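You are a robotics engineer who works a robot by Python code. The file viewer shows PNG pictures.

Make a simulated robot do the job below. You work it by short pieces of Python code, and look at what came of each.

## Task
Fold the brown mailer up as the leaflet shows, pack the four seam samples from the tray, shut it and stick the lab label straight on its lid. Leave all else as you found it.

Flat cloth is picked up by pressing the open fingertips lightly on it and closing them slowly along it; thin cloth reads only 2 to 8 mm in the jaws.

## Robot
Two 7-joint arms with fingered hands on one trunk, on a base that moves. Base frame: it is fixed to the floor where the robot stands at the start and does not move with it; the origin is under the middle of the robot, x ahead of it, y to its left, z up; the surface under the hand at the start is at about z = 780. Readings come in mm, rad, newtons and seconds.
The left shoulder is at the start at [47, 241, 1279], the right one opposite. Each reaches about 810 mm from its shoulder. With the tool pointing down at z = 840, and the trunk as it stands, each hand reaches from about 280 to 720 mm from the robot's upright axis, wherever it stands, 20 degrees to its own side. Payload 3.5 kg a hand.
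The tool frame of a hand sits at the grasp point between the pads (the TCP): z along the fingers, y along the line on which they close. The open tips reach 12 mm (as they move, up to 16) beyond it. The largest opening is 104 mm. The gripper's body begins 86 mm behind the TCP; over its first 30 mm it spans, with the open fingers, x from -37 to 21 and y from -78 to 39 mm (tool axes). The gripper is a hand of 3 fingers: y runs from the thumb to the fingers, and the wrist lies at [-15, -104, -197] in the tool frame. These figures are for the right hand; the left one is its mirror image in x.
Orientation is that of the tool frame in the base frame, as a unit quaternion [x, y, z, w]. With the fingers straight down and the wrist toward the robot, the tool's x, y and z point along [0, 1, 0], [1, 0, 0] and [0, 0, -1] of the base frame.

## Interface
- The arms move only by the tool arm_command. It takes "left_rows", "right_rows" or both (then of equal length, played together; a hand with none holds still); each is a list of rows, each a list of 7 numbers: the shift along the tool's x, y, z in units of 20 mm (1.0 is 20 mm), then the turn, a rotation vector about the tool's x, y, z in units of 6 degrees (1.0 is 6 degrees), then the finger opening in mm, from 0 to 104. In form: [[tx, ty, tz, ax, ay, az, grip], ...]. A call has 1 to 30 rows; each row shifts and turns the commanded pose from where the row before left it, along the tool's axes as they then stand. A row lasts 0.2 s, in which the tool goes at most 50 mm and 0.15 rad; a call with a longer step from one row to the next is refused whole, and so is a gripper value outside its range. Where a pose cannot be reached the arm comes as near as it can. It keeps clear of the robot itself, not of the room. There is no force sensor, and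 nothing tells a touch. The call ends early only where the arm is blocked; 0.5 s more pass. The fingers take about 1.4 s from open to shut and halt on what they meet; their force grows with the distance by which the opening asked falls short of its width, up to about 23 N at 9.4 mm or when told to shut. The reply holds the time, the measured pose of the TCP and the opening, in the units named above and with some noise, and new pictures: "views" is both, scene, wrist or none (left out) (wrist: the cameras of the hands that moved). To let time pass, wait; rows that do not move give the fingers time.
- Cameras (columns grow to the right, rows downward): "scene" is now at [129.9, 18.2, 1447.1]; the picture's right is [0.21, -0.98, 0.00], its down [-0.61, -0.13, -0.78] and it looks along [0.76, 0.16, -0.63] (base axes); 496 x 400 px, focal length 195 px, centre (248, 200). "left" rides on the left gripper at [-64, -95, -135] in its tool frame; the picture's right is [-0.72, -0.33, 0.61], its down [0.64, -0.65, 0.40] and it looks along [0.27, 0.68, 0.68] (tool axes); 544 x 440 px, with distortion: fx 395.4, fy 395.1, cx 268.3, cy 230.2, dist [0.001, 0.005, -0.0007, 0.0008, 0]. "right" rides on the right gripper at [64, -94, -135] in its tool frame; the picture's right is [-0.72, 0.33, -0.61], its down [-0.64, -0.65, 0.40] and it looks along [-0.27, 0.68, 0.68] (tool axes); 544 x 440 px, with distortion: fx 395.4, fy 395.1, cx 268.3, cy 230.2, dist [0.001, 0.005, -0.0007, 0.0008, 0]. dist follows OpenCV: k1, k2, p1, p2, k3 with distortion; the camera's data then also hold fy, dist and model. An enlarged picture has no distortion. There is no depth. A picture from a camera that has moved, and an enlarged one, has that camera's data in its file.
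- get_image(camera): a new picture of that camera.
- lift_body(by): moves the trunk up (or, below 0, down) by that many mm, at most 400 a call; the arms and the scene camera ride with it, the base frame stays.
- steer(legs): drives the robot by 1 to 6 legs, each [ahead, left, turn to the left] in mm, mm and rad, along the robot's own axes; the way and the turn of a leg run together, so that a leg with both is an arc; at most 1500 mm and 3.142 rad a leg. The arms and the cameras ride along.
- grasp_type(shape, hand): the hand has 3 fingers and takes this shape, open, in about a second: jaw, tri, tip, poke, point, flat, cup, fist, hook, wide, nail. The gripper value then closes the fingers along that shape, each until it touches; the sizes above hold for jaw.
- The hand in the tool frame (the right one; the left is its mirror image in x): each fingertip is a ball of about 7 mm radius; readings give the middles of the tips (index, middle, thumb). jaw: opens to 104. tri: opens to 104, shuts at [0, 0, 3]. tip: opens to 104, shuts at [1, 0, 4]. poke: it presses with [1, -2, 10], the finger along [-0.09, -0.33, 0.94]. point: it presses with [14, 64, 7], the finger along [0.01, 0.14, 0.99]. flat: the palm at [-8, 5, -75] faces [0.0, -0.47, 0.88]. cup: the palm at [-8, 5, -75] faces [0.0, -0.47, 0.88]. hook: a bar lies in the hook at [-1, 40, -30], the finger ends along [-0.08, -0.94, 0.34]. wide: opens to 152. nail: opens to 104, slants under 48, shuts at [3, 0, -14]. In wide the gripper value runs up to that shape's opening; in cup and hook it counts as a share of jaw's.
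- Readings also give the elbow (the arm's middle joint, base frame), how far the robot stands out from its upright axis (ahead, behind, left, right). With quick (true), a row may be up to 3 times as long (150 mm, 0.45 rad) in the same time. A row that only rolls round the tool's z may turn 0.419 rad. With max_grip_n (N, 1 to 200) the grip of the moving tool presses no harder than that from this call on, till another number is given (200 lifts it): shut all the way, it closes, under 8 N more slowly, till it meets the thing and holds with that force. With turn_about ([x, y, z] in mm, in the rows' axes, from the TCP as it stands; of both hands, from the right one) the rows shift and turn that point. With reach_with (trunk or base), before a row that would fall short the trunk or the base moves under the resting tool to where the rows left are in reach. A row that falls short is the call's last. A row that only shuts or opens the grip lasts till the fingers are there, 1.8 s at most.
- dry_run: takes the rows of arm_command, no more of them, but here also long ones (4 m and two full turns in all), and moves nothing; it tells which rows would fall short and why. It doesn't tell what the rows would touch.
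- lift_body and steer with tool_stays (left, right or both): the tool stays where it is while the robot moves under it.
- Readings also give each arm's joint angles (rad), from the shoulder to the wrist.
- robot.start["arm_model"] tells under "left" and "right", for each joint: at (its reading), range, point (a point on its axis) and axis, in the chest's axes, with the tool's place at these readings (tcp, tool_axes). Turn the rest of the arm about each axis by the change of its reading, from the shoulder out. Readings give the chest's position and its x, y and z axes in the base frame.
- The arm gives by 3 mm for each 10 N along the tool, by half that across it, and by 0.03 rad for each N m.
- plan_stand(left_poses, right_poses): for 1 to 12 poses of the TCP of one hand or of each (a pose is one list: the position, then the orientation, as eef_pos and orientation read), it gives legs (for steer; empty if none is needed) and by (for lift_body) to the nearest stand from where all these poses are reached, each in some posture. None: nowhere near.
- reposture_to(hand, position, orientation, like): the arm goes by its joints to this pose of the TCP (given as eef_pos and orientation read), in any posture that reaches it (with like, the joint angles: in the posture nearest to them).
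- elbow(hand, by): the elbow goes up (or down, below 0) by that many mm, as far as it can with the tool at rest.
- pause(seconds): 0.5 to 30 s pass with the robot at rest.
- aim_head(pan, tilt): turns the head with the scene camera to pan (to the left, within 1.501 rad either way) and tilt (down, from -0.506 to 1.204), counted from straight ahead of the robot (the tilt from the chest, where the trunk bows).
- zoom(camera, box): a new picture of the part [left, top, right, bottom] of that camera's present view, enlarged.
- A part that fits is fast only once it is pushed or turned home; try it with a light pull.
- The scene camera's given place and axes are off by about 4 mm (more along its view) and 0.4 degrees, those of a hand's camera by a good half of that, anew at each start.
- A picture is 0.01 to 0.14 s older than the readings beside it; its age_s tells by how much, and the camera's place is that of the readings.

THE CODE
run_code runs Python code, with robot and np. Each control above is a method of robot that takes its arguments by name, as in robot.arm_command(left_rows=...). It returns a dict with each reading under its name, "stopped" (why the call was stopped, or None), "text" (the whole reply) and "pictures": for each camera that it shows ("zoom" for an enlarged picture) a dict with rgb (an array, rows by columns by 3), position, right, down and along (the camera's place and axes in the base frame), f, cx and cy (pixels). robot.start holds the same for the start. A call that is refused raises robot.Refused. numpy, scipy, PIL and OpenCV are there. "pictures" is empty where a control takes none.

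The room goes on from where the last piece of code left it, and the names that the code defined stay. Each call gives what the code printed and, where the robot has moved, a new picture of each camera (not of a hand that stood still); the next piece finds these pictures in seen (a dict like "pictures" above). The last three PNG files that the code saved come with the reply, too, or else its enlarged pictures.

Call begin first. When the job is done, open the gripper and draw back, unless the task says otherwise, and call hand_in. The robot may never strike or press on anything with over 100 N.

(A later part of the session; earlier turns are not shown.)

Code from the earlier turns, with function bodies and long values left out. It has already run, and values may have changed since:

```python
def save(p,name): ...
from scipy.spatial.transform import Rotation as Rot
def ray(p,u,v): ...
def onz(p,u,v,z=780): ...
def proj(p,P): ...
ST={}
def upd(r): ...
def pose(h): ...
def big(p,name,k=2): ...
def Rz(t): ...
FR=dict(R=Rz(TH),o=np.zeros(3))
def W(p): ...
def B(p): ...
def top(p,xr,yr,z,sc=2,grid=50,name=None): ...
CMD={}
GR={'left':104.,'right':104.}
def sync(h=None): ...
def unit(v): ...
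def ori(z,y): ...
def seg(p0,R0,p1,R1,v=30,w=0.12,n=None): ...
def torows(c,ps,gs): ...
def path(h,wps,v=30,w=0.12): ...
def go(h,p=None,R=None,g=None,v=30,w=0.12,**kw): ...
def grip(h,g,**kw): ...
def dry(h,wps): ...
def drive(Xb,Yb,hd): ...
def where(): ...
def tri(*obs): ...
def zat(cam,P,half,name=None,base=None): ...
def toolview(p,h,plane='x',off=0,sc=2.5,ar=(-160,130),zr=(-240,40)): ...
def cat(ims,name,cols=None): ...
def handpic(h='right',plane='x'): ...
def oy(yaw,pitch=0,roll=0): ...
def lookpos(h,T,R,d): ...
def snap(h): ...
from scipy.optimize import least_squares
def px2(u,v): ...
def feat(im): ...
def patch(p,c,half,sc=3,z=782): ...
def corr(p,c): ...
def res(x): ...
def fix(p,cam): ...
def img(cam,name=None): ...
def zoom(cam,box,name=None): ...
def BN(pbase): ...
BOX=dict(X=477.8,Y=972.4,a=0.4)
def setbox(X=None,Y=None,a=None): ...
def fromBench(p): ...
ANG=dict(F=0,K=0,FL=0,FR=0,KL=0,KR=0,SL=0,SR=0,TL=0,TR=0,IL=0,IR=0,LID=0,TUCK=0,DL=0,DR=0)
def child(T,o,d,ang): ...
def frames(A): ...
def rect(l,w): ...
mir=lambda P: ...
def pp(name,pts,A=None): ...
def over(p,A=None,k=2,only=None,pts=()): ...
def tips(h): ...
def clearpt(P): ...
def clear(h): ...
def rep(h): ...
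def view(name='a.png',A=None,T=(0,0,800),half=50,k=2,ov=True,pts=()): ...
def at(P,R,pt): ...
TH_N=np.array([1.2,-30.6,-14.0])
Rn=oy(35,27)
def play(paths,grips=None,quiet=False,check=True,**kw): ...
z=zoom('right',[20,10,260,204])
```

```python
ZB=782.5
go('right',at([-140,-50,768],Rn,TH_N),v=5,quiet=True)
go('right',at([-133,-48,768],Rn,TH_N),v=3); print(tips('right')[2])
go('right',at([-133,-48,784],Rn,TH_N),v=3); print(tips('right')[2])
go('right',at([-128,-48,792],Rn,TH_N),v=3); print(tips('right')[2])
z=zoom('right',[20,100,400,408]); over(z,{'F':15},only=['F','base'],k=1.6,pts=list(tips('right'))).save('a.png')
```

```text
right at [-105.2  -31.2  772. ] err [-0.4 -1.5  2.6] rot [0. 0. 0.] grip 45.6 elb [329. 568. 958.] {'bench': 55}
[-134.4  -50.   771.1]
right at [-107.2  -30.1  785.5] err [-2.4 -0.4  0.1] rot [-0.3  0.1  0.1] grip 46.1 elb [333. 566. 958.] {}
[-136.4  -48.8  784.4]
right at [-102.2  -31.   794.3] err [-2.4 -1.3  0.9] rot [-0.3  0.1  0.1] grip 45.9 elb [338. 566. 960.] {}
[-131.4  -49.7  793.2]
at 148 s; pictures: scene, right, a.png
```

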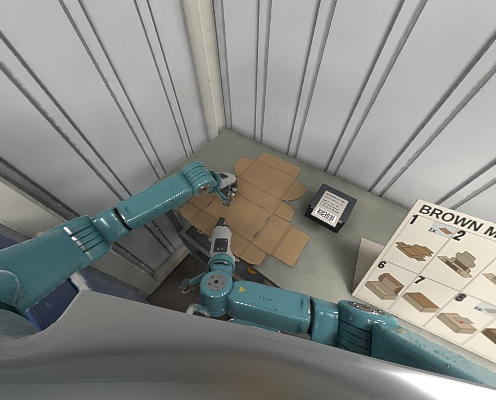

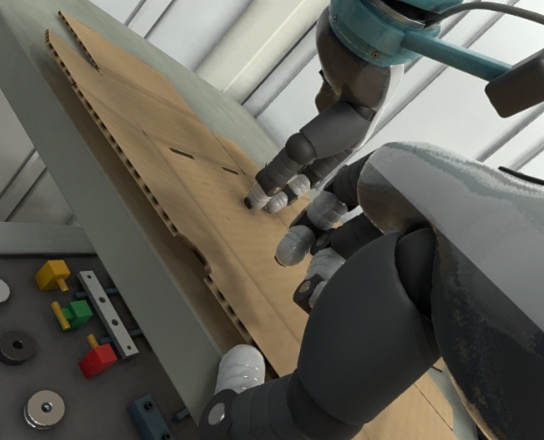

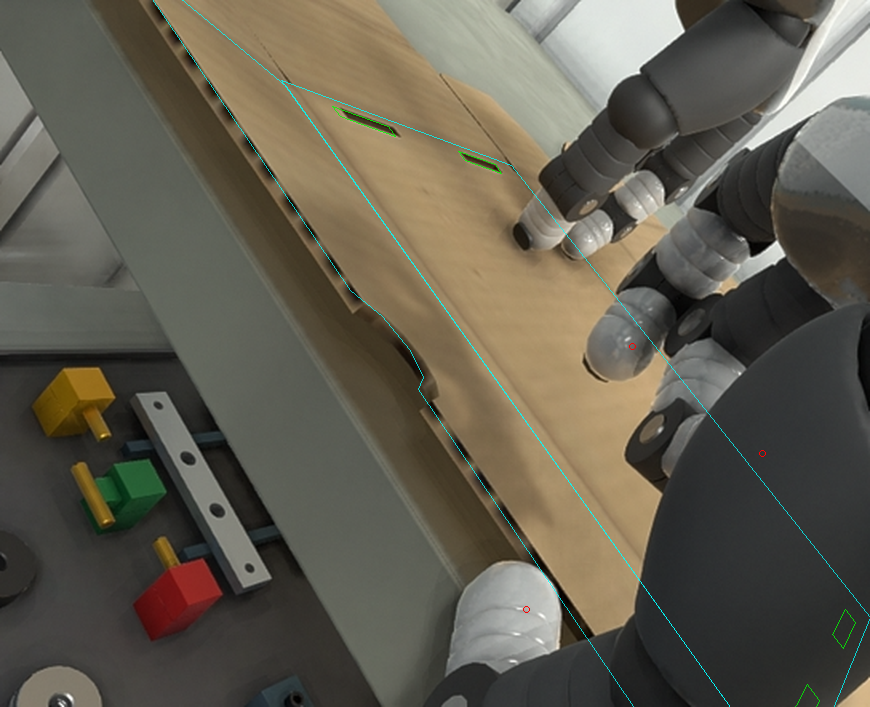

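```python
def arcF(a,r,y,off=11,x0=-66.):
    a=np.radians(a); return np.array([x0-r*np.cos(a)-off*np.sin(a),y,ZB+r*np.sin(a)-off*np.cos(a)])
go('right',at(arcF(25,52,-55),Rn,TH_N),v=3,quiet=True)
go('left',[30,62,802],v=4,quiet=True)
go('left',[30,66,802],oy(-35),w=0.1)
go('left',[30,66,792],v=4)
view('b.png',{'F':25},T=(0,0,790),half=70,k=1.6)
play({'right':path('right',[at(arcF(a,52,-60),Rn,TH_N) for a in range(30,61,5)])})
view('a.png',{'F':60},T=(0,0,790),half=70,k=1.6);
```

```text
left at [ 29.9  65.4 801.9] err [-0.1 -0.6 -0.1] rot [0.2 0.3 0.2] grip 20.1 elb [ 155. 1112. 1046.] {}
left at [ 31.4  65.  796.5] err [ 1.4 -1.   4.5] rot [-0.   0.2 -0. ] grip 21.2 elb [ 156. 1109. 1044.] {}
right at [-75.4 -44.5 822.6] err [-2.1 -2.8 -0.9] rot [0. 0. 0.] grip 45.8 elb [364. 551. 958.] {}
at 155 s; pictures: scene, right, left, b.png, a.png
```

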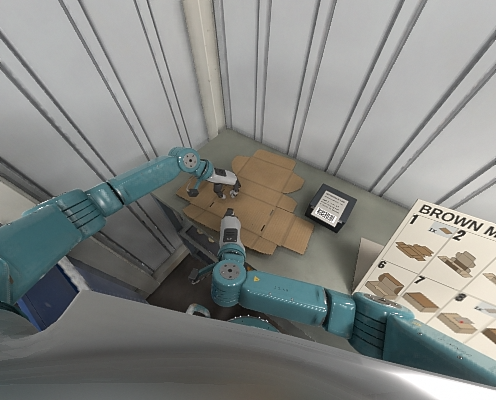

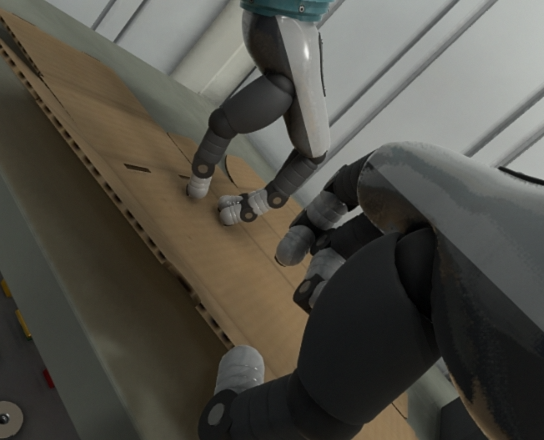

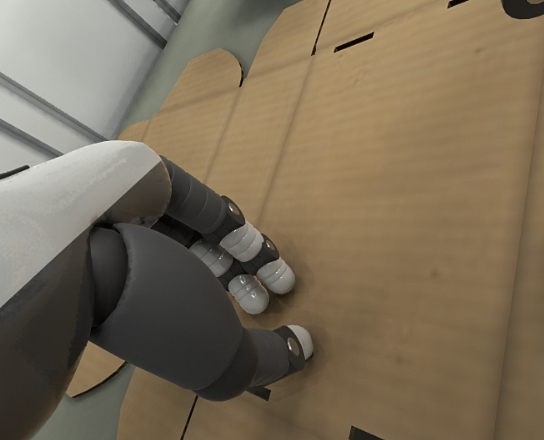

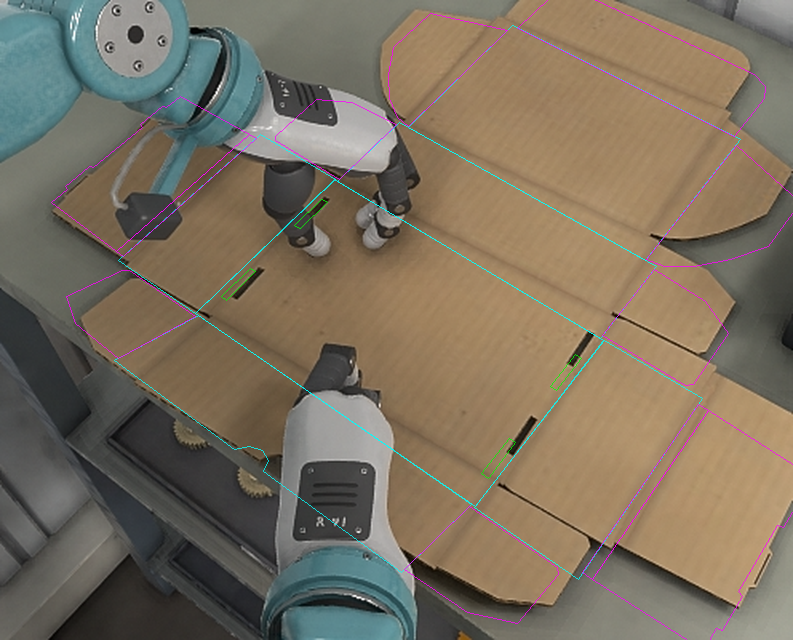

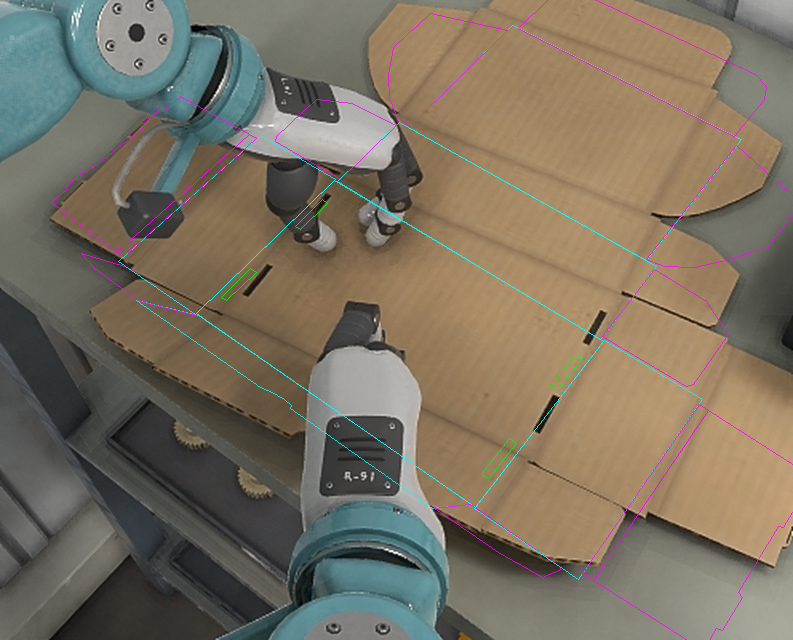

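```python
go('right',at([-112,-60,795],Rn,TH_N),v=4)
z=view('a.png',{'F':20},T=(0,0,790),half=75,k=2,ov=False)
```

```text
right at [-86.4 -42.2 797.3] err [-2.7 -0.5  0.9] rot [-0.   0.2 -0. ] grip 46.2 elb [349. 550. 959.] {}
at 158 s; pictures: scene, right, left, a.png
```

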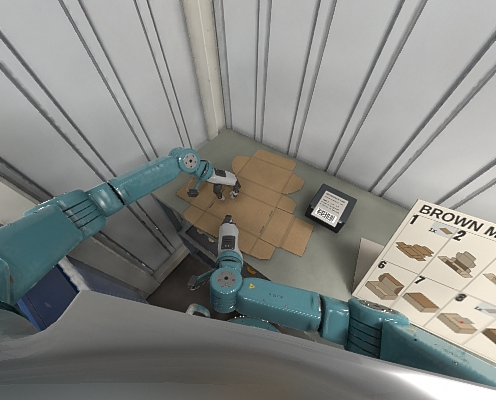

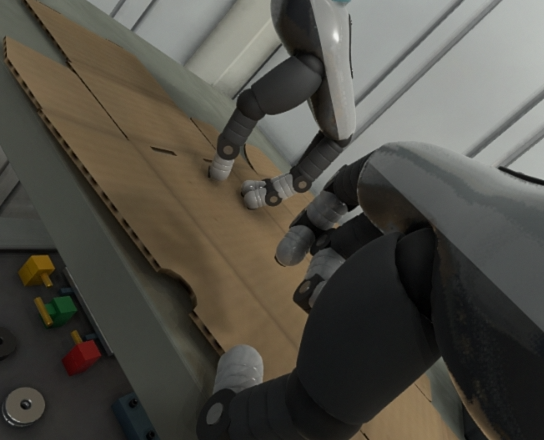

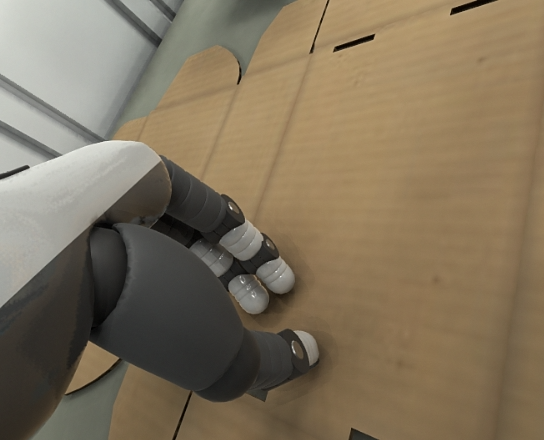

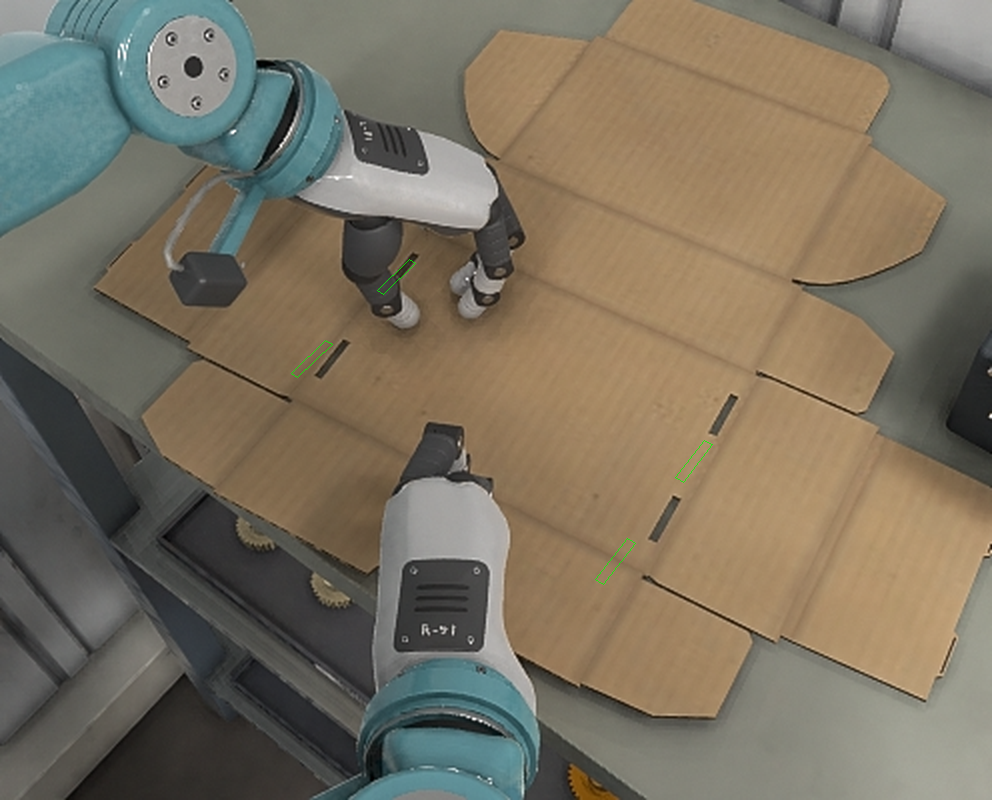

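```python
def fit(obs,free=('X','Y','a'),apply=True):
    "obs: (pic,k,u,v,panel,localpt)"
    b0=dict(BOX); A=dict(ANG)
    def f(x):
        bb=dict(b0)
        for k,v in zip(free,x): (bb if k in bb else A)[k]=v
        setbox(**bb); r=[]
        for p,k,u,v,n,q in obs: r+=list((proj(p,W(pp(n,[q],A)[0]))+0.5)*k-np.array([u,v]))
        return np.array(r)
    s=least_squares(f,[b0[k] if k in b0 else A[k] for k in free]); r=f(s.x)
    print(dict(zip(free,s.x.round(1))),'res',r.round(0))
    if apply: ANG.update(A)
    else: setbox(**b0)
def slotobs(p,k,LB=None,LF=None,RB=None,RF=None):
    return [(p,k,*uv,'base',q) for uv,q in ((LB,(35.25,102)),(LF,(-35.25,102)),(RB,(35.25,-102)),(RF,(-35.25,-102))) if uv]
fit(slotobs(z,2,LF=(332,358),RB=(724,414),RF=(665,518)))
over(z).save('a.png')
for y in (-168,-106,-50,0,50,106,168): print(y,BN(W([-135.3,y,782])))
print(tips('left'),tips('right'))
```

```text
{'X': np.float64(498.0), 'Y': np.float64(969.9), 'a': np.float64(8.1)} res [-0. -0.  0. -0.  0.  0.]
-168 [387.6 784.5 782. ]
-106 [378.9 845.9 782. ]
-50 [371.1 901.4 782. ]
0 [364.  950.9 782. ]
50 [ 357.  1000.4  782. ]
106 [ 349.2 1055.8  782. ]
168 [ 340.5 1117.2  782. ]
[[ 26.9  49.2 791.3]
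 [ 40.   61.4 791.6]
 [  5.5  78.1 791.7]] [[ -93.9  -14.7  823.3]
 [-128.3  -44.5  838.4]
 [-142.7  -38.4  796.9]]
at 158 s; pictures: a.png
```

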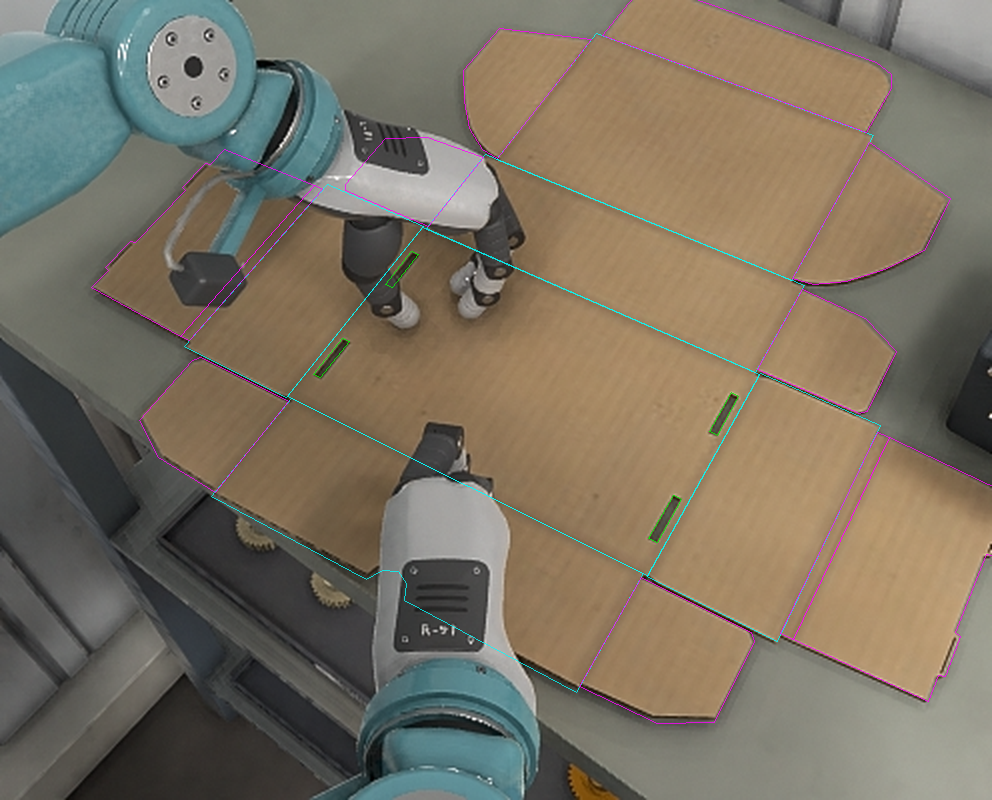

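```python
go('right',B(pose('right')[0])+[-30,-40,50],v=10)
go('left',B(pose('left')[0])+[0,0,50],v=10)
for yaw in (-90,-75,-60):
    dry('left',[([-10,20,840],oy(yaw)),([-10,20,790],oy(yaw)),([-50,20,790],oy(yaw-8))])
for yaw in (90,70):
    dry('left',[([-10,20,840],oy(yaw)),([-10,20,790],oy(yaw)),([-50,20,790],oy(yaw-8))])
print(ST['left_joint angles'])
```

```text
Traceback (most recent call last):
  File "code33", line 2, in <module>
    go('right',B(pose('right')[0])+[-30,-40,50],v=10)
    ~~^^^^^^^^^^^^^^^^^^^^^^^^^^^^^^^^^^^^^^^^^^^^^^^
  File "code8", line 50, in go
    return play({h:path(h,[(p,R)],v,w)},{h:g},**kw)
  File "code26", line 14, in play
    if 'fall short' in t: raise RuntimeError('DRY: '+t[:600])
                          ^^^^^^^^^^^^^^^^^^^^^^^^^^^^^^^^^^^
RuntimeError: DRY: right hand would fall short: row 7, 8 (row 7: the arm would meet the robot's body; short by 10.0 mm and 0.0 rad; the last pose is in reach with the trunk moved by 50.0 mm; with reach_with the robot looks for a place from which the rows are in reach)
right fingertips at the last pose, as now bent (base frame): [[857.0, 465.0, 874.0], [812.0, 457.0, 889.0], [802.0, 469.0, 848.0]]
at 158 s; pictures: scene
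```

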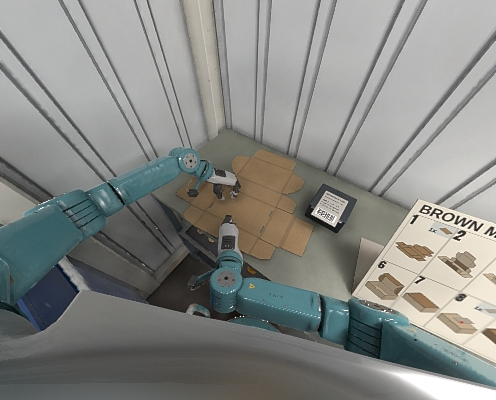

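```python
go('right',[-110,-60,850],v=10)
go('right',[-90,-170,900],oy(50,5))
go('left',B(pose('left')[0])+[0,0,50],v=10)
def dry(h,wps):
    ps=[(W(q),Q) for q,Q in wps]
    t=robot.dry_run(**{h+'_rows':torows(CMD[h],ps,[GR[h]]*len(ps))})['text'].split('\n')[0]; print(t[:330]); return 'every row' in t
for yaw in (-90,-75,-60,90,70):
    print(yaw,end=' '); dry('left',[([-10,20,840],oy(yaw)),([-10,20,790],oy(yaw)),([-50,20,790],oy(yaw-8))])
print(ST['left_joint angles'])
```

```text
right at [-112.3  -61.7  850.1] err [-2.3 -1.7  0.1] rot [-0.   0.2 -0. ] grip 46.3 elb [373. 520. 956.] {}
right at [ -93.4 -169.8  901.5] err [-3.4  0.2  1.5] rot [0.4 0.2 0.1] grip 46.3 elb [ 468.  425. 1016.] {}
left at [ 19.6  65.4 842.9] err [-0.1 -0.2 -2.3] rot [ 0.1 -0.1 -0. ] grip 20.2 elb [ 154. 1122. 1064.] {}
-90 every row is in reach
-75 every row is in reach
-60 every row is in reach
90 every row is in reach
70 every row is in reach
[0.899, 0.651, -0.949, 1.414, 1.309, -0.99, -0.578]
at 163 s; pictures: scene, right, left
```

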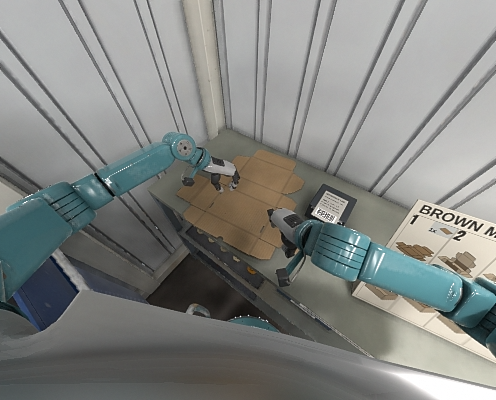

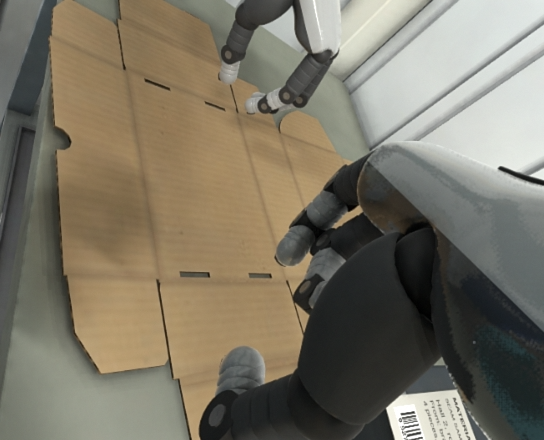

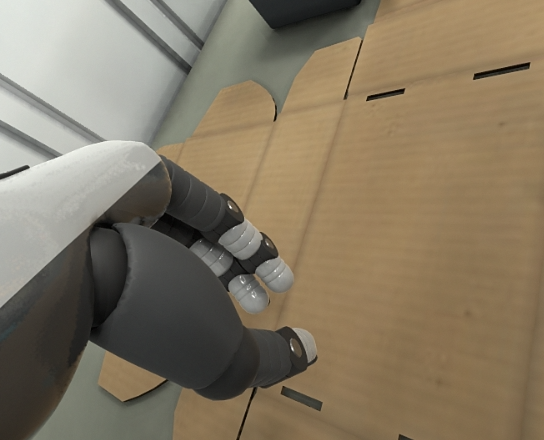

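```python
go('left',[0,10,840],oy(-65),g=104)
go('left',[0,10,830],oy(-80))
go('left',[0,10,800],v=8,quiet=True); go('left',[0,10,792],v=3); print(tips('left')[:,2])
def drag(h,X,Y,a,v=6):
    "carry the hand with the box frame to a new box pose"
    p=B(CMD[h][0]); Rl=Rot.from_matrix(FR['R']).inv()*CMD[h][1]; b0=dict(BOX)
    n=int(max(np.hypot(X-b0['X'],Y-b0['Y'])/v,abs(a-b0['a'])/2,1))+1; ps=[]
    for t in np.arange(1,n+1)/n:
        setbox(b0['X']+(X-b0['X'])*t,b0['Y']+(Y-b0['Y'])*t,b0['a']+(a-b0['a'])*t); ps.append((W(p),Rot.from_matrix(FR['R'])*Rl))
    try: play({h:ps})
    except Exception: setbox(**b0); raise
drag('left',462,975,0)
z=view('a.png',T=(0,0,790),half=75)
```

```text
left at [ -0.8   9.6 840.6] err [-0.8 -0.4  0.6] rot [ 0.1 -0.3  0.3] grip 98.6 elb [ 177. 1110. 1062.] {}
left at [ -0.2   8.2 829.5] err [-0.2 -1.8 -0.5] rot [-0.  -0.1  0.4] grip 98.3 elb [ 200. 1092. 1063.] {}
left at [  0.    7.9 794.1] err [ 0.  -2.1  2.1] rot [-0.4 -0.2  0.3] grip 98.1 elb [ 207. 1078. 1052.] {}
[791.5 790.6 791.6]
left at [  1.5   9.5 794.1] err [ 1.5 -0.5  2.1] rot [-0.5  0.4 -0.3] grip 98.0 elb [ 184. 1094. 1049.] {}
at 170 s; pictures: scene, left, a.png
```

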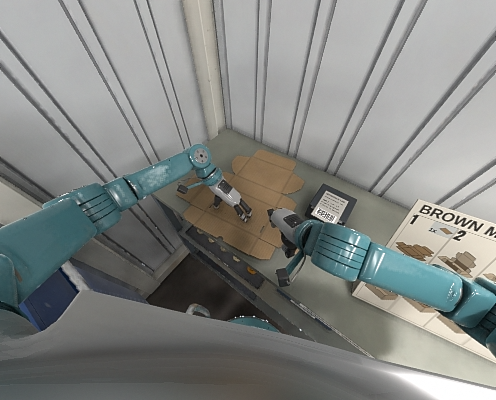

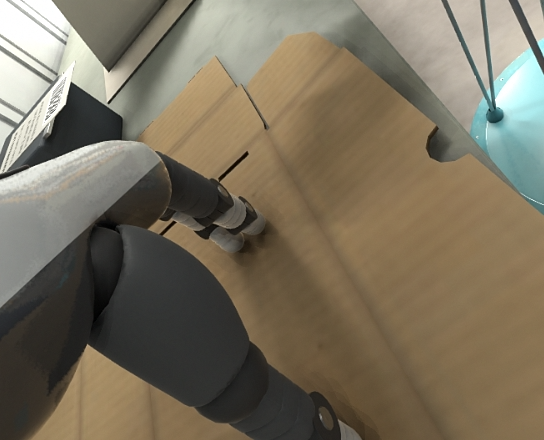

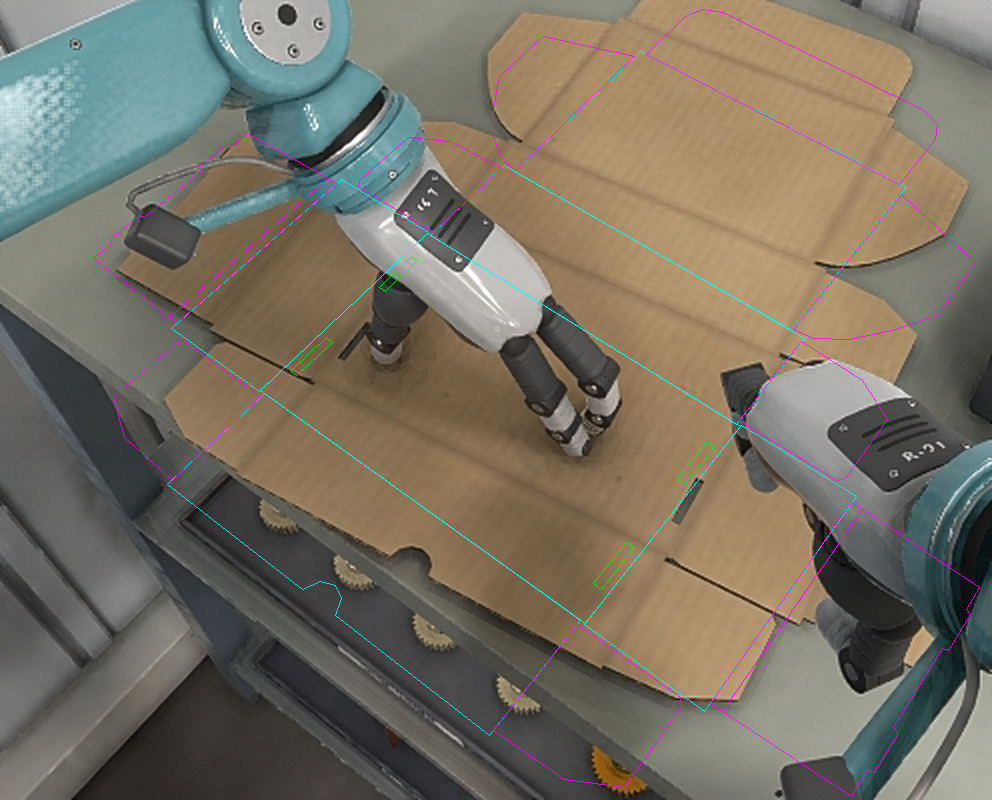

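```python
setbox(498,969.9,8.1)
go('left',B(pose('left')[0])+[0,0,30],v=10)
upd(robot.grasp_type(shape='wide',hand='left')); GR['left']=150.; grip('left',150); print(ST['left_fingertips'])
go('left',[10,5,815],oy(-80))
zz=zat('scene',[10,5,830],40,'a.png')
zz=img('right','b.png')
```

```text
left at [-31.8  18.8 824.1] err [ 0.4 -0.6  0. ] rot [0.1 0.1 0.1] grip 98.1 elb [ 182. 1101. 1060.] {}
left at [-32.   18.4 823.6] err [ 0.1 -1.  -0.5] rot [0.1 0.1 0.1] grip 150.4 elb [ 182. 1101. 1060.] {}
[[-6.2, 82.1, -13.2], [11.8, 82.2, -12.4], [0.3, -82.7, -14.7]]
left at [  8.8   4.1 814.6] err [-1.2 -0.9 -0.4] rot [ 0.  -0.5 -0. ] grip 150.5 elb [ 214. 1080. 1061.] {}
at 173 s; pictures: scene, left, a.png, b.png
```

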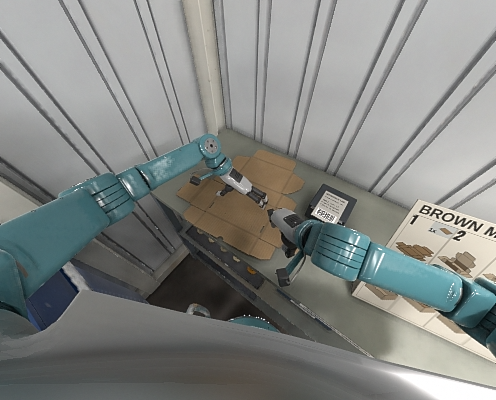

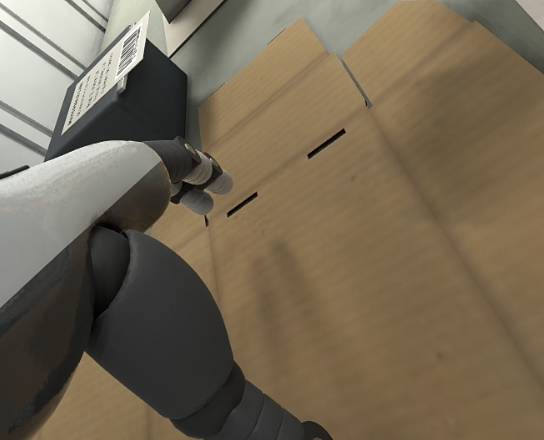

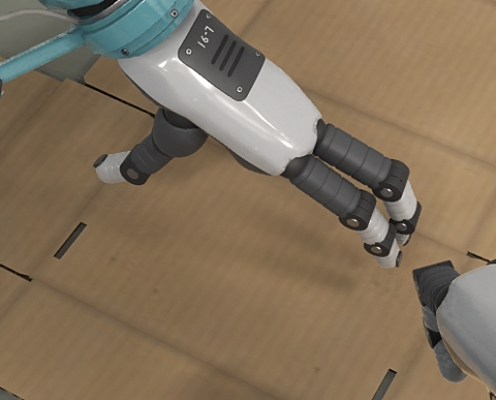

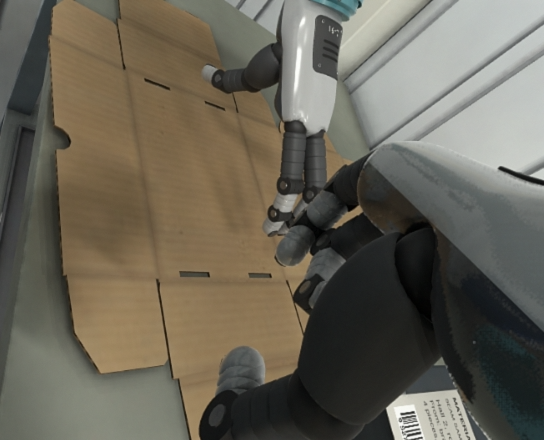

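```python
go('left',[5,5,783],v=8,quiet=True)
for zc in (779,776,773): go('left',[5,5,zc],v=3); print(tips('left')[:,2])
drag('left',480,972,4,v=4)
z=view('a.png',T=(0,0,790),half=75)
```

```text
left at [  4.5   4.6 779. ] err [-0.5 -0.4  0. ] rot [ 0.1 -0.2 -0.1] grip 150.5 elb [ 218. 1070. 1052.] {}
[792.5 791.2 794. ]
left at [  5.4   4.5 777.5] err [ 0.4 -0.5  1.5] rot [-0.2 -0.3  0.1] grip 150.8 elb [ 216. 1067. 1047.] {'bench': 59}
[791.4 790.1 792.2]
left at [  5.7   5.5 776.2] err [0.7 0.5 3.2] rot [-0.8 -0.1 -0. ] grip 151.2 elb [ 217. 1065. 1050.] {'bench': 58}
[791.  789.8 789.5]
left at [  6.9   4.  776.5] err [ 1.9 -1.   3.5] rot [-0.6  0.3 -0. ] grip 149.3 elb [ 204. 1077. 1047.] {'bench': 58}
at 178 s; pictures: scene, left, a.png
```

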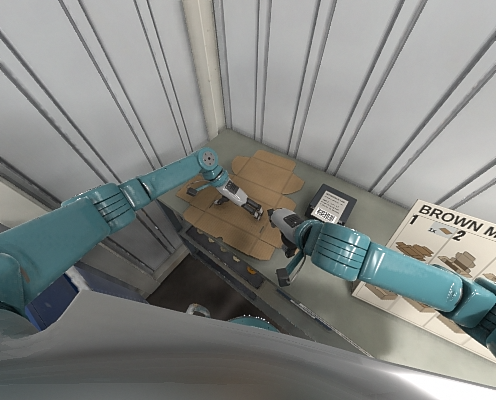

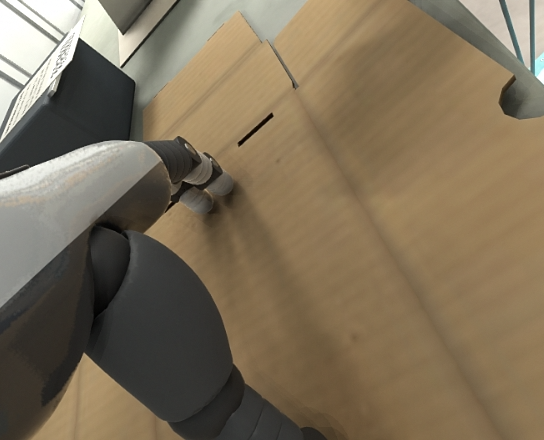

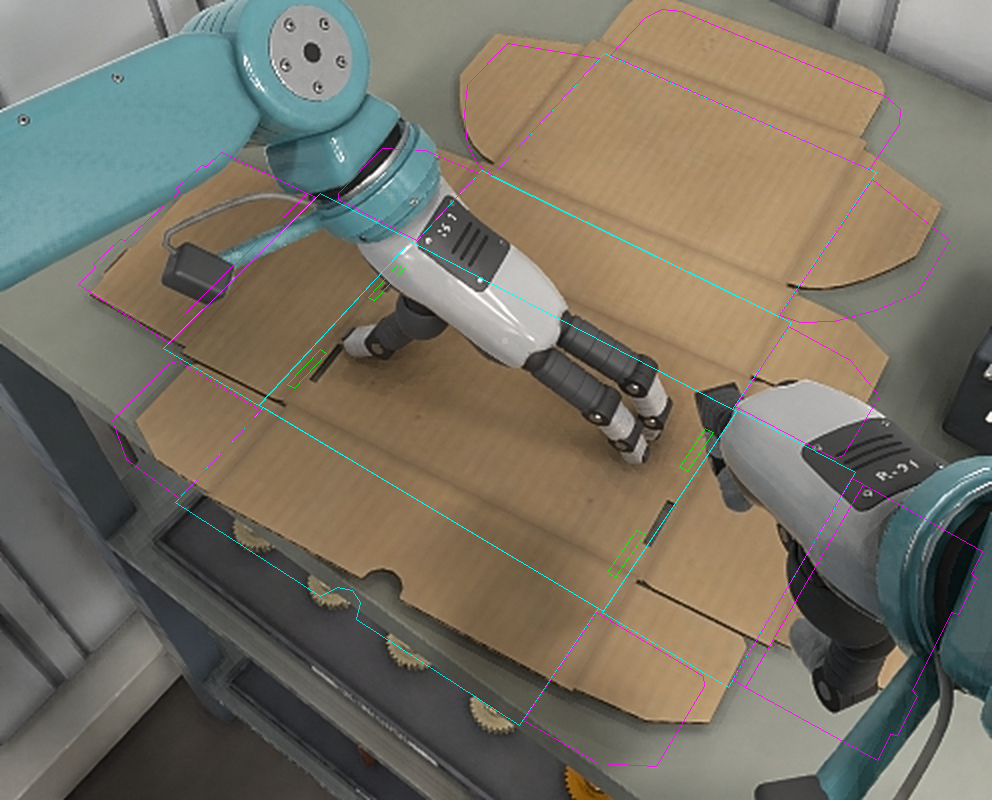

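```python
fit(slotobs(z,2,RF=(659,523))+[(z,2,284,403,'base',(-68.5,107)),(z,2,640,582,'base',(-68.5,-107)),(z,2,790,286,'LID',(0,-100))])
go('left',B(pose('left')[0])+[0,0,10],v=5,quiet=True)
go('left',[15,5,786],oy(-85),v=10,quiet=True); go('left',[15,5,772],v=3)
Rn=oy(28,25)
go('right',at([-160,-55,830],Rn,TH_N),Rn,v=15)
go('right',at([-152,-38,790],Rn,TH_N),v=6); print(tips('right')[2],BN(W(tips('right')[2])))
z=zoom('right',[120,220,360,414]); over(z,{'F':3},only=['F','base'],k=1.6,pts=list(tips('right'))).save('a.png')
```

```text
{'X': np.float64(496.4), 'Y': np.float64(969.7), 'a': np.float64(8.0)} res [ 1.  0. -1.  0. -1. -1.  0.  0.]
left at [ 14.6   4.1 775. ] err [-0.4 -0.9  3. ] rot [-0.7  0.   0. ] grip 150.2 elb [ 238. 1051. 1055.] {'bench': 57}
Traceback (most recent call last):
  File "code38", line 6, in <module>
    go('right',at([-160,-55,830],Rn,TH_N),Rn,v=15)
    ~~^^^^^^^^^^^^^^^^^^^^^^^^^^^^^^^^^^^^^^^^^^^^
  File "code8", line 50, in go
    return play({h:path(h,[(p,R)],v,w)},{h:g},**kw)
  File "code26", line 14, in play
    if 'fall short' in t: raise RuntimeError('DRY: '+t[:600])
                          ^^^^^^^^^^^^^^^^^^^^^^^^^^^^^^^^^^^
RuntimeError: DRY: right hand would fall short: row 8, 9, 10, 11 (row 8: the arm would meet the robot's body; short by 8.0 mm and 0.035 rad; another posture of the arm reaches the last pose; with reach_with the robot looks for a place from which the rows are in reach)
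right fingertips at the last pose, as now bent (base frame): [[879.0, 481.0, 856.0], [835.0, 473.0, 873.0], [823.0, 484.0, 832.0]]
at 181 s; pictures: scene, left
```

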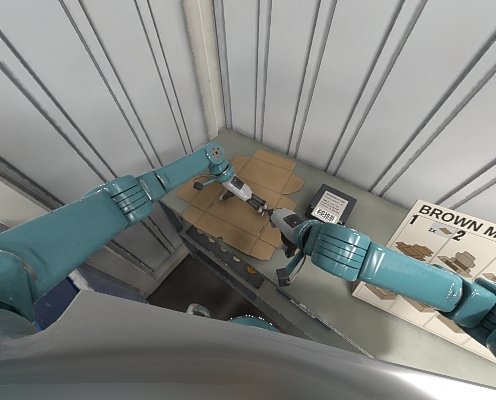

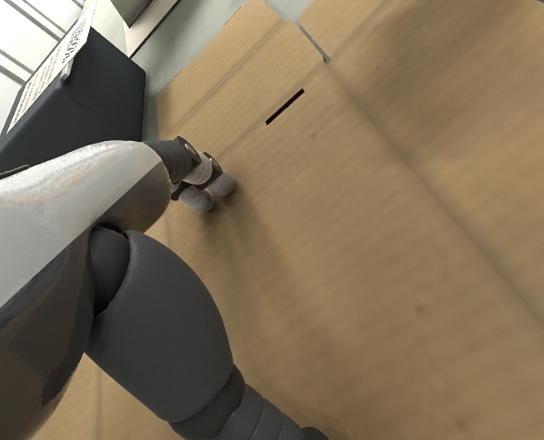

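```python
for yaw,pit in ((28,20),(35,25),(40,25),(35,20),(45,25),(28,15)):
    R_=oy(yaw,pit); print(yaw,pit,end=' '); dry('right',[(at([-140,-45,850],R_,TH_N),R_),(at([-152,-38,810],R_,TH_N),R_),(at([-152,-38,788],R_,TH_N),R_),(at([-138,-35,788],R_,TH_N),R_),(at(arcF(60,52,-35),R_,TH_N),R_)])
print(ST['right_joint angles'],ST['chest position'])
```

```text
28 20 every row is in reach
35 25 every row is in reach
40 25 every row is in reach
35 20 every row is in reach
45 25 every row is in reach
28 15 every row is in reach
[0.766, 0.506, -1.262, 2.302, 0.25, -1.459, 0.906] [519.4, 437.1, 1232.7]
at 181 s; pictures: scene
```

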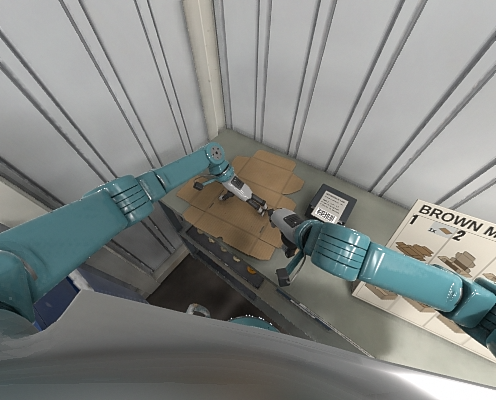

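```python
Rn=oy(28,20)
go('right',at([-140,-45,850],Rn,TH_N),Rn,v=15)
go('right',at([-152,-38,810],Rn,TH_N),v=10,quiet=True)
go('right',at([-148,-36,788],Rn,TH_N),v=5); print(tips('right'),BN(W(tips('right')[2])))
z=zoom('right',[120,220,360,414]); over(z,{'F':3},only=['F','base'],k=1.6,pts=list(tips('right'))).save('a.png')
```

```text
right at [-112.9  -32.1  849.4] err [-3.  -1.8  2.1] rot [-0.1 -0.   0.2] grip 46.3 elb [379. 558. 970.] {}
right at [-121.6  -22.3  786.4] err [-3.8 -1.   1.1] rot [-0.1  0.   0.1] grip 46.3 elb [357. 563. 964.] {}
[[-102.   -10.6  809.9]
 [-134.3  -39.6  830.1]
 [-152.9  -37.8  789.8]] [350.2 911.  789.8]
at 187 s; pictures: scene, right, a.png
```

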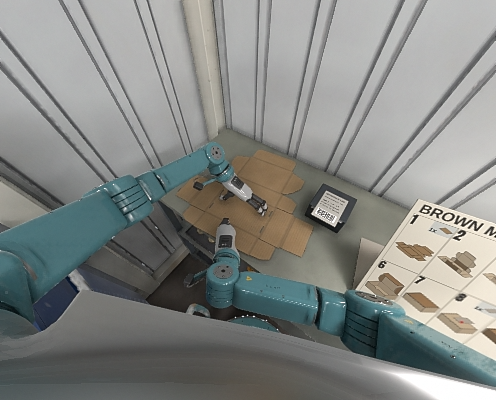

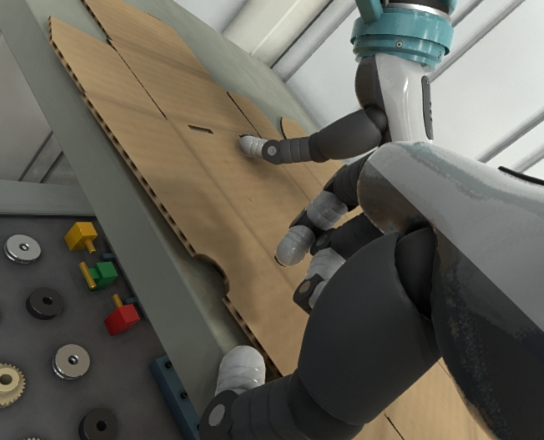

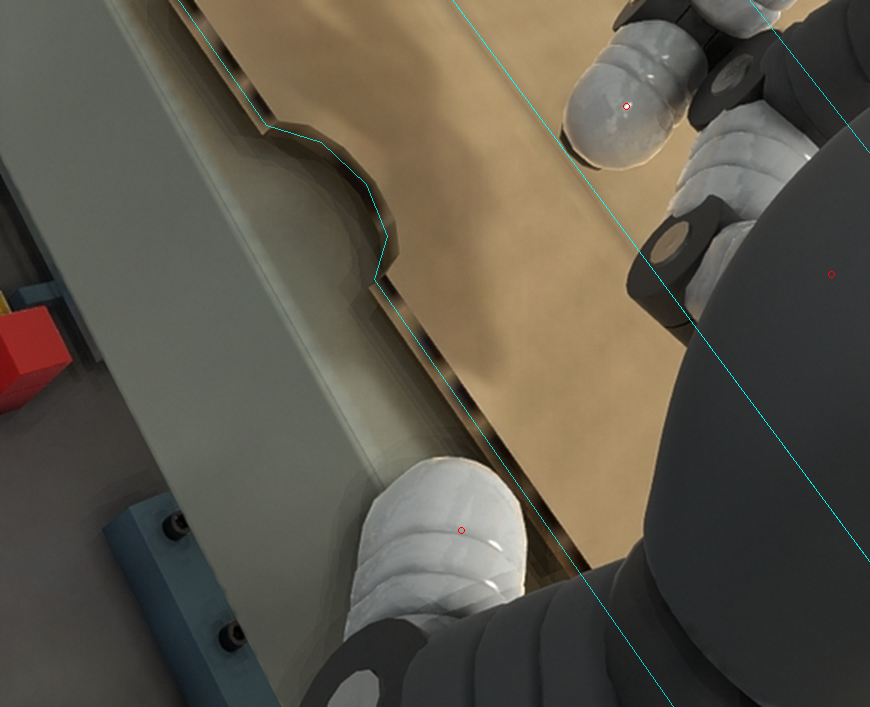

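```python
sync('right'); TH_N=np.array(ST['right_fingertips'][2])
go('right',at([-147,-36,787.5],Rn,TH_N),v=2); print(tips('right')[2])
go('right',at([-140,-35,787.5],Rn,TH_N),v=1.5); print(tips('right')[2])
z=zoom('right',[120,220,360,414]); over(z,{'F':3},only=['F','base'],k=1.3,pts=list(tips('right'))).save('a.png')
go('right',at([-138,-35,795],Rn,TH_N),v=2); print(tips('right')[2])
z=zoom('right',[120,220,360,414]); over(z,{'F':10},only=['F','base'],k=1.3,pts=list(tips('right'))).save('b.png')
```

```text
right at [-115.7  -20.6  784.3] err [-0.  -0.2  0.2] rot [ 0.1 -0.1 -0. ] grip 46.3 elb [359. 563. 964.] {}
[-147.1  -36.1  787.7]
right at [-108.9  -19.3  784.2] err [-0.2  0.   0.1] rot [ 0.2 -0.   0.1] grip 45.7 elb [360. 568. 962.] {}
[-140.3  -34.9  787.7]
right at [-105.9  -20.   791. ] err [ 0.8 -0.6 -0.6] rot [0. 0. 0.] grip 46.2 elb [365. 565. 967.] {}
[-137.2  -35.5  794.4]
at 191 s; pictures: scene, right, a.png, b.png
```

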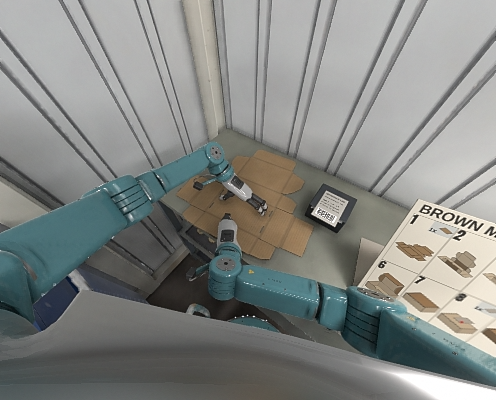

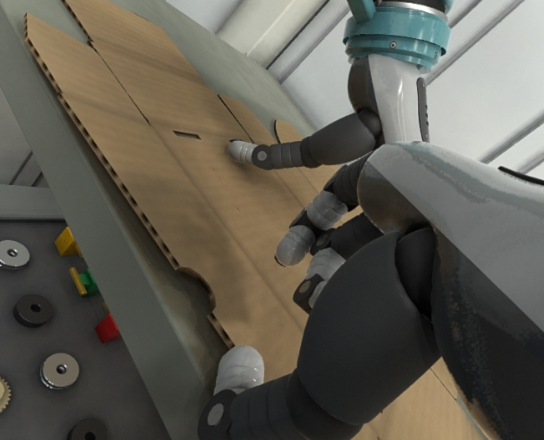

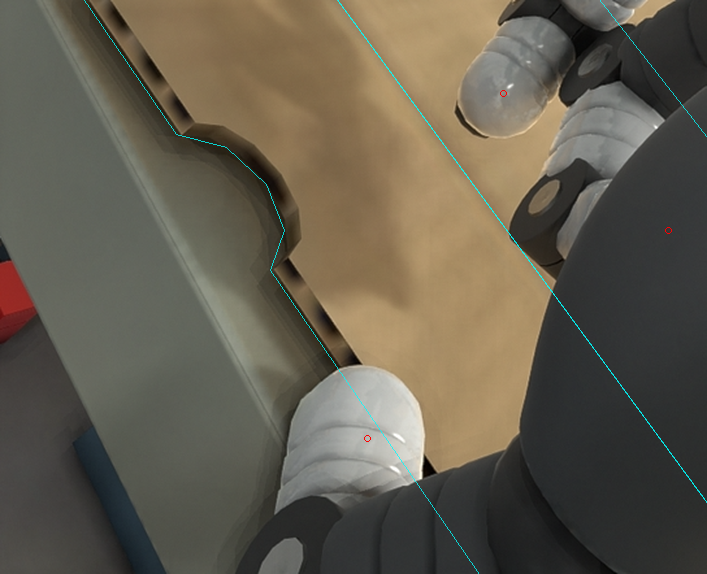

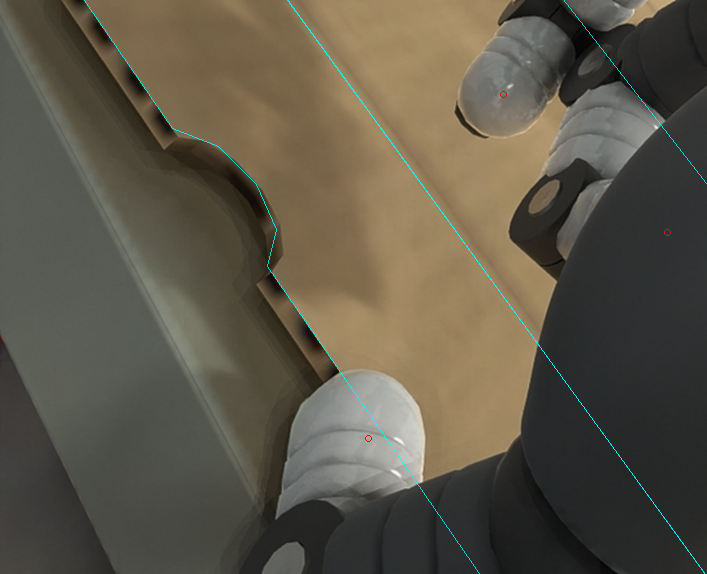

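```python
play({'right':path('right',[at(arcF(a,r_,-35,off=o,x0=-66.3),Rn,TH_N) for a,r_,o in ((14,71.5,1),(18,71,1.5),(22,71,2),(26,70.5,2.5),(30,70,3),(35,69.5,4))],v=3)})
print(tips('right')[2])
z=zoom('right',[40,100,400,391]); over(z,{'F':35},only=['F','base'],k=1.3,pts=list(tips('right'))).save('b.png')
z=view('a.png',{'F':35},T=(0,0,790),half=75)
```

```text
right at [-96.7 -18.5 812.6] err [-2.5  0.8 -3. ] rot [ 0.3 -0.1  0.1] grip 45.8 elb [375. 567. 972.] {}
[-128.1  -34.   816.1]
at 194 s; pictures: scene, right, b.png, a.png
```

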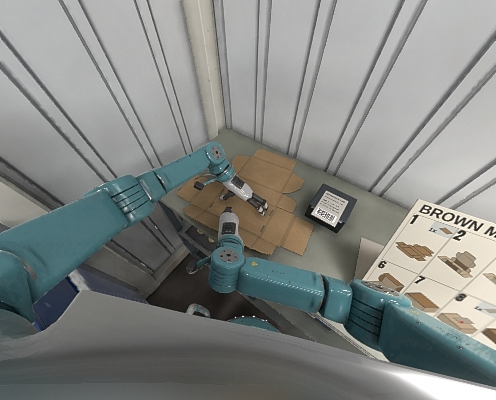

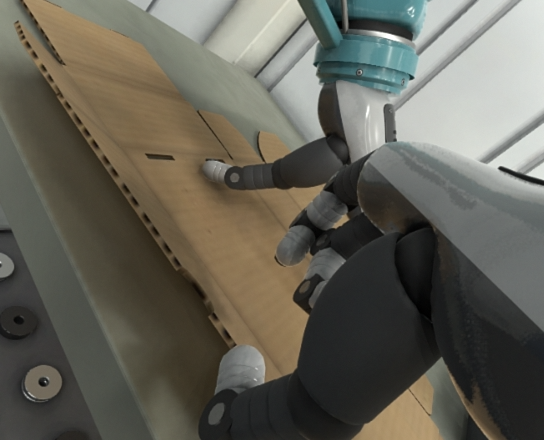

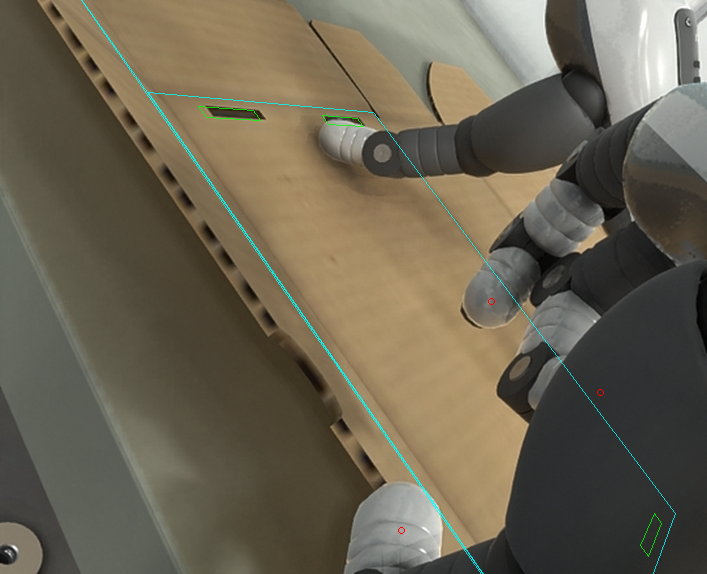

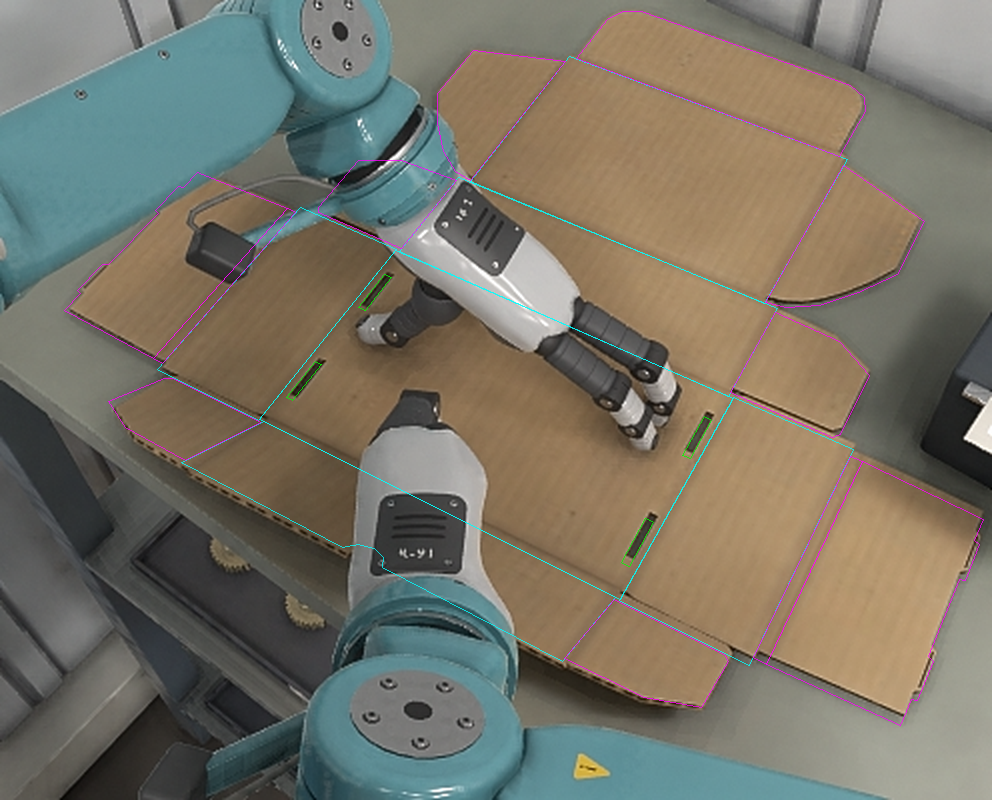

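```python
zr=zoom('right',[40,100,400,391])
fit(slotobs(z,2,RF=(643,535),RB=(701,432),LF=(308,377),LB=(377,290))+[(zr,1.3,277,330,'F',(68,-11)),(zr,1.3,338,418,'F',(68,11))],free=('X','Y','a','F'))
print(tips('right')[2],pp('F',[(68,35,0),(68,35,-3)]))
cat([over(zoom('right',[170,290,290,387]),only=['F'],k=1.3,pts=list(tips('right')))],'a.png')
```

```text
{'X': np.float64(500.0), 'Y': np.float64(970.6), 'a': np.float64(8.0), 'F': np.float64(28.6)} res [ 1. -3. -1. -1. -2. -0. -3.  1. -0. -1.  1.  2.]
[-131.8  -34.5  816.1] [[-127.   -35.   815. ]
 [-128.5  -35.   812.4]]
at 194 s; pictures: a.png
```

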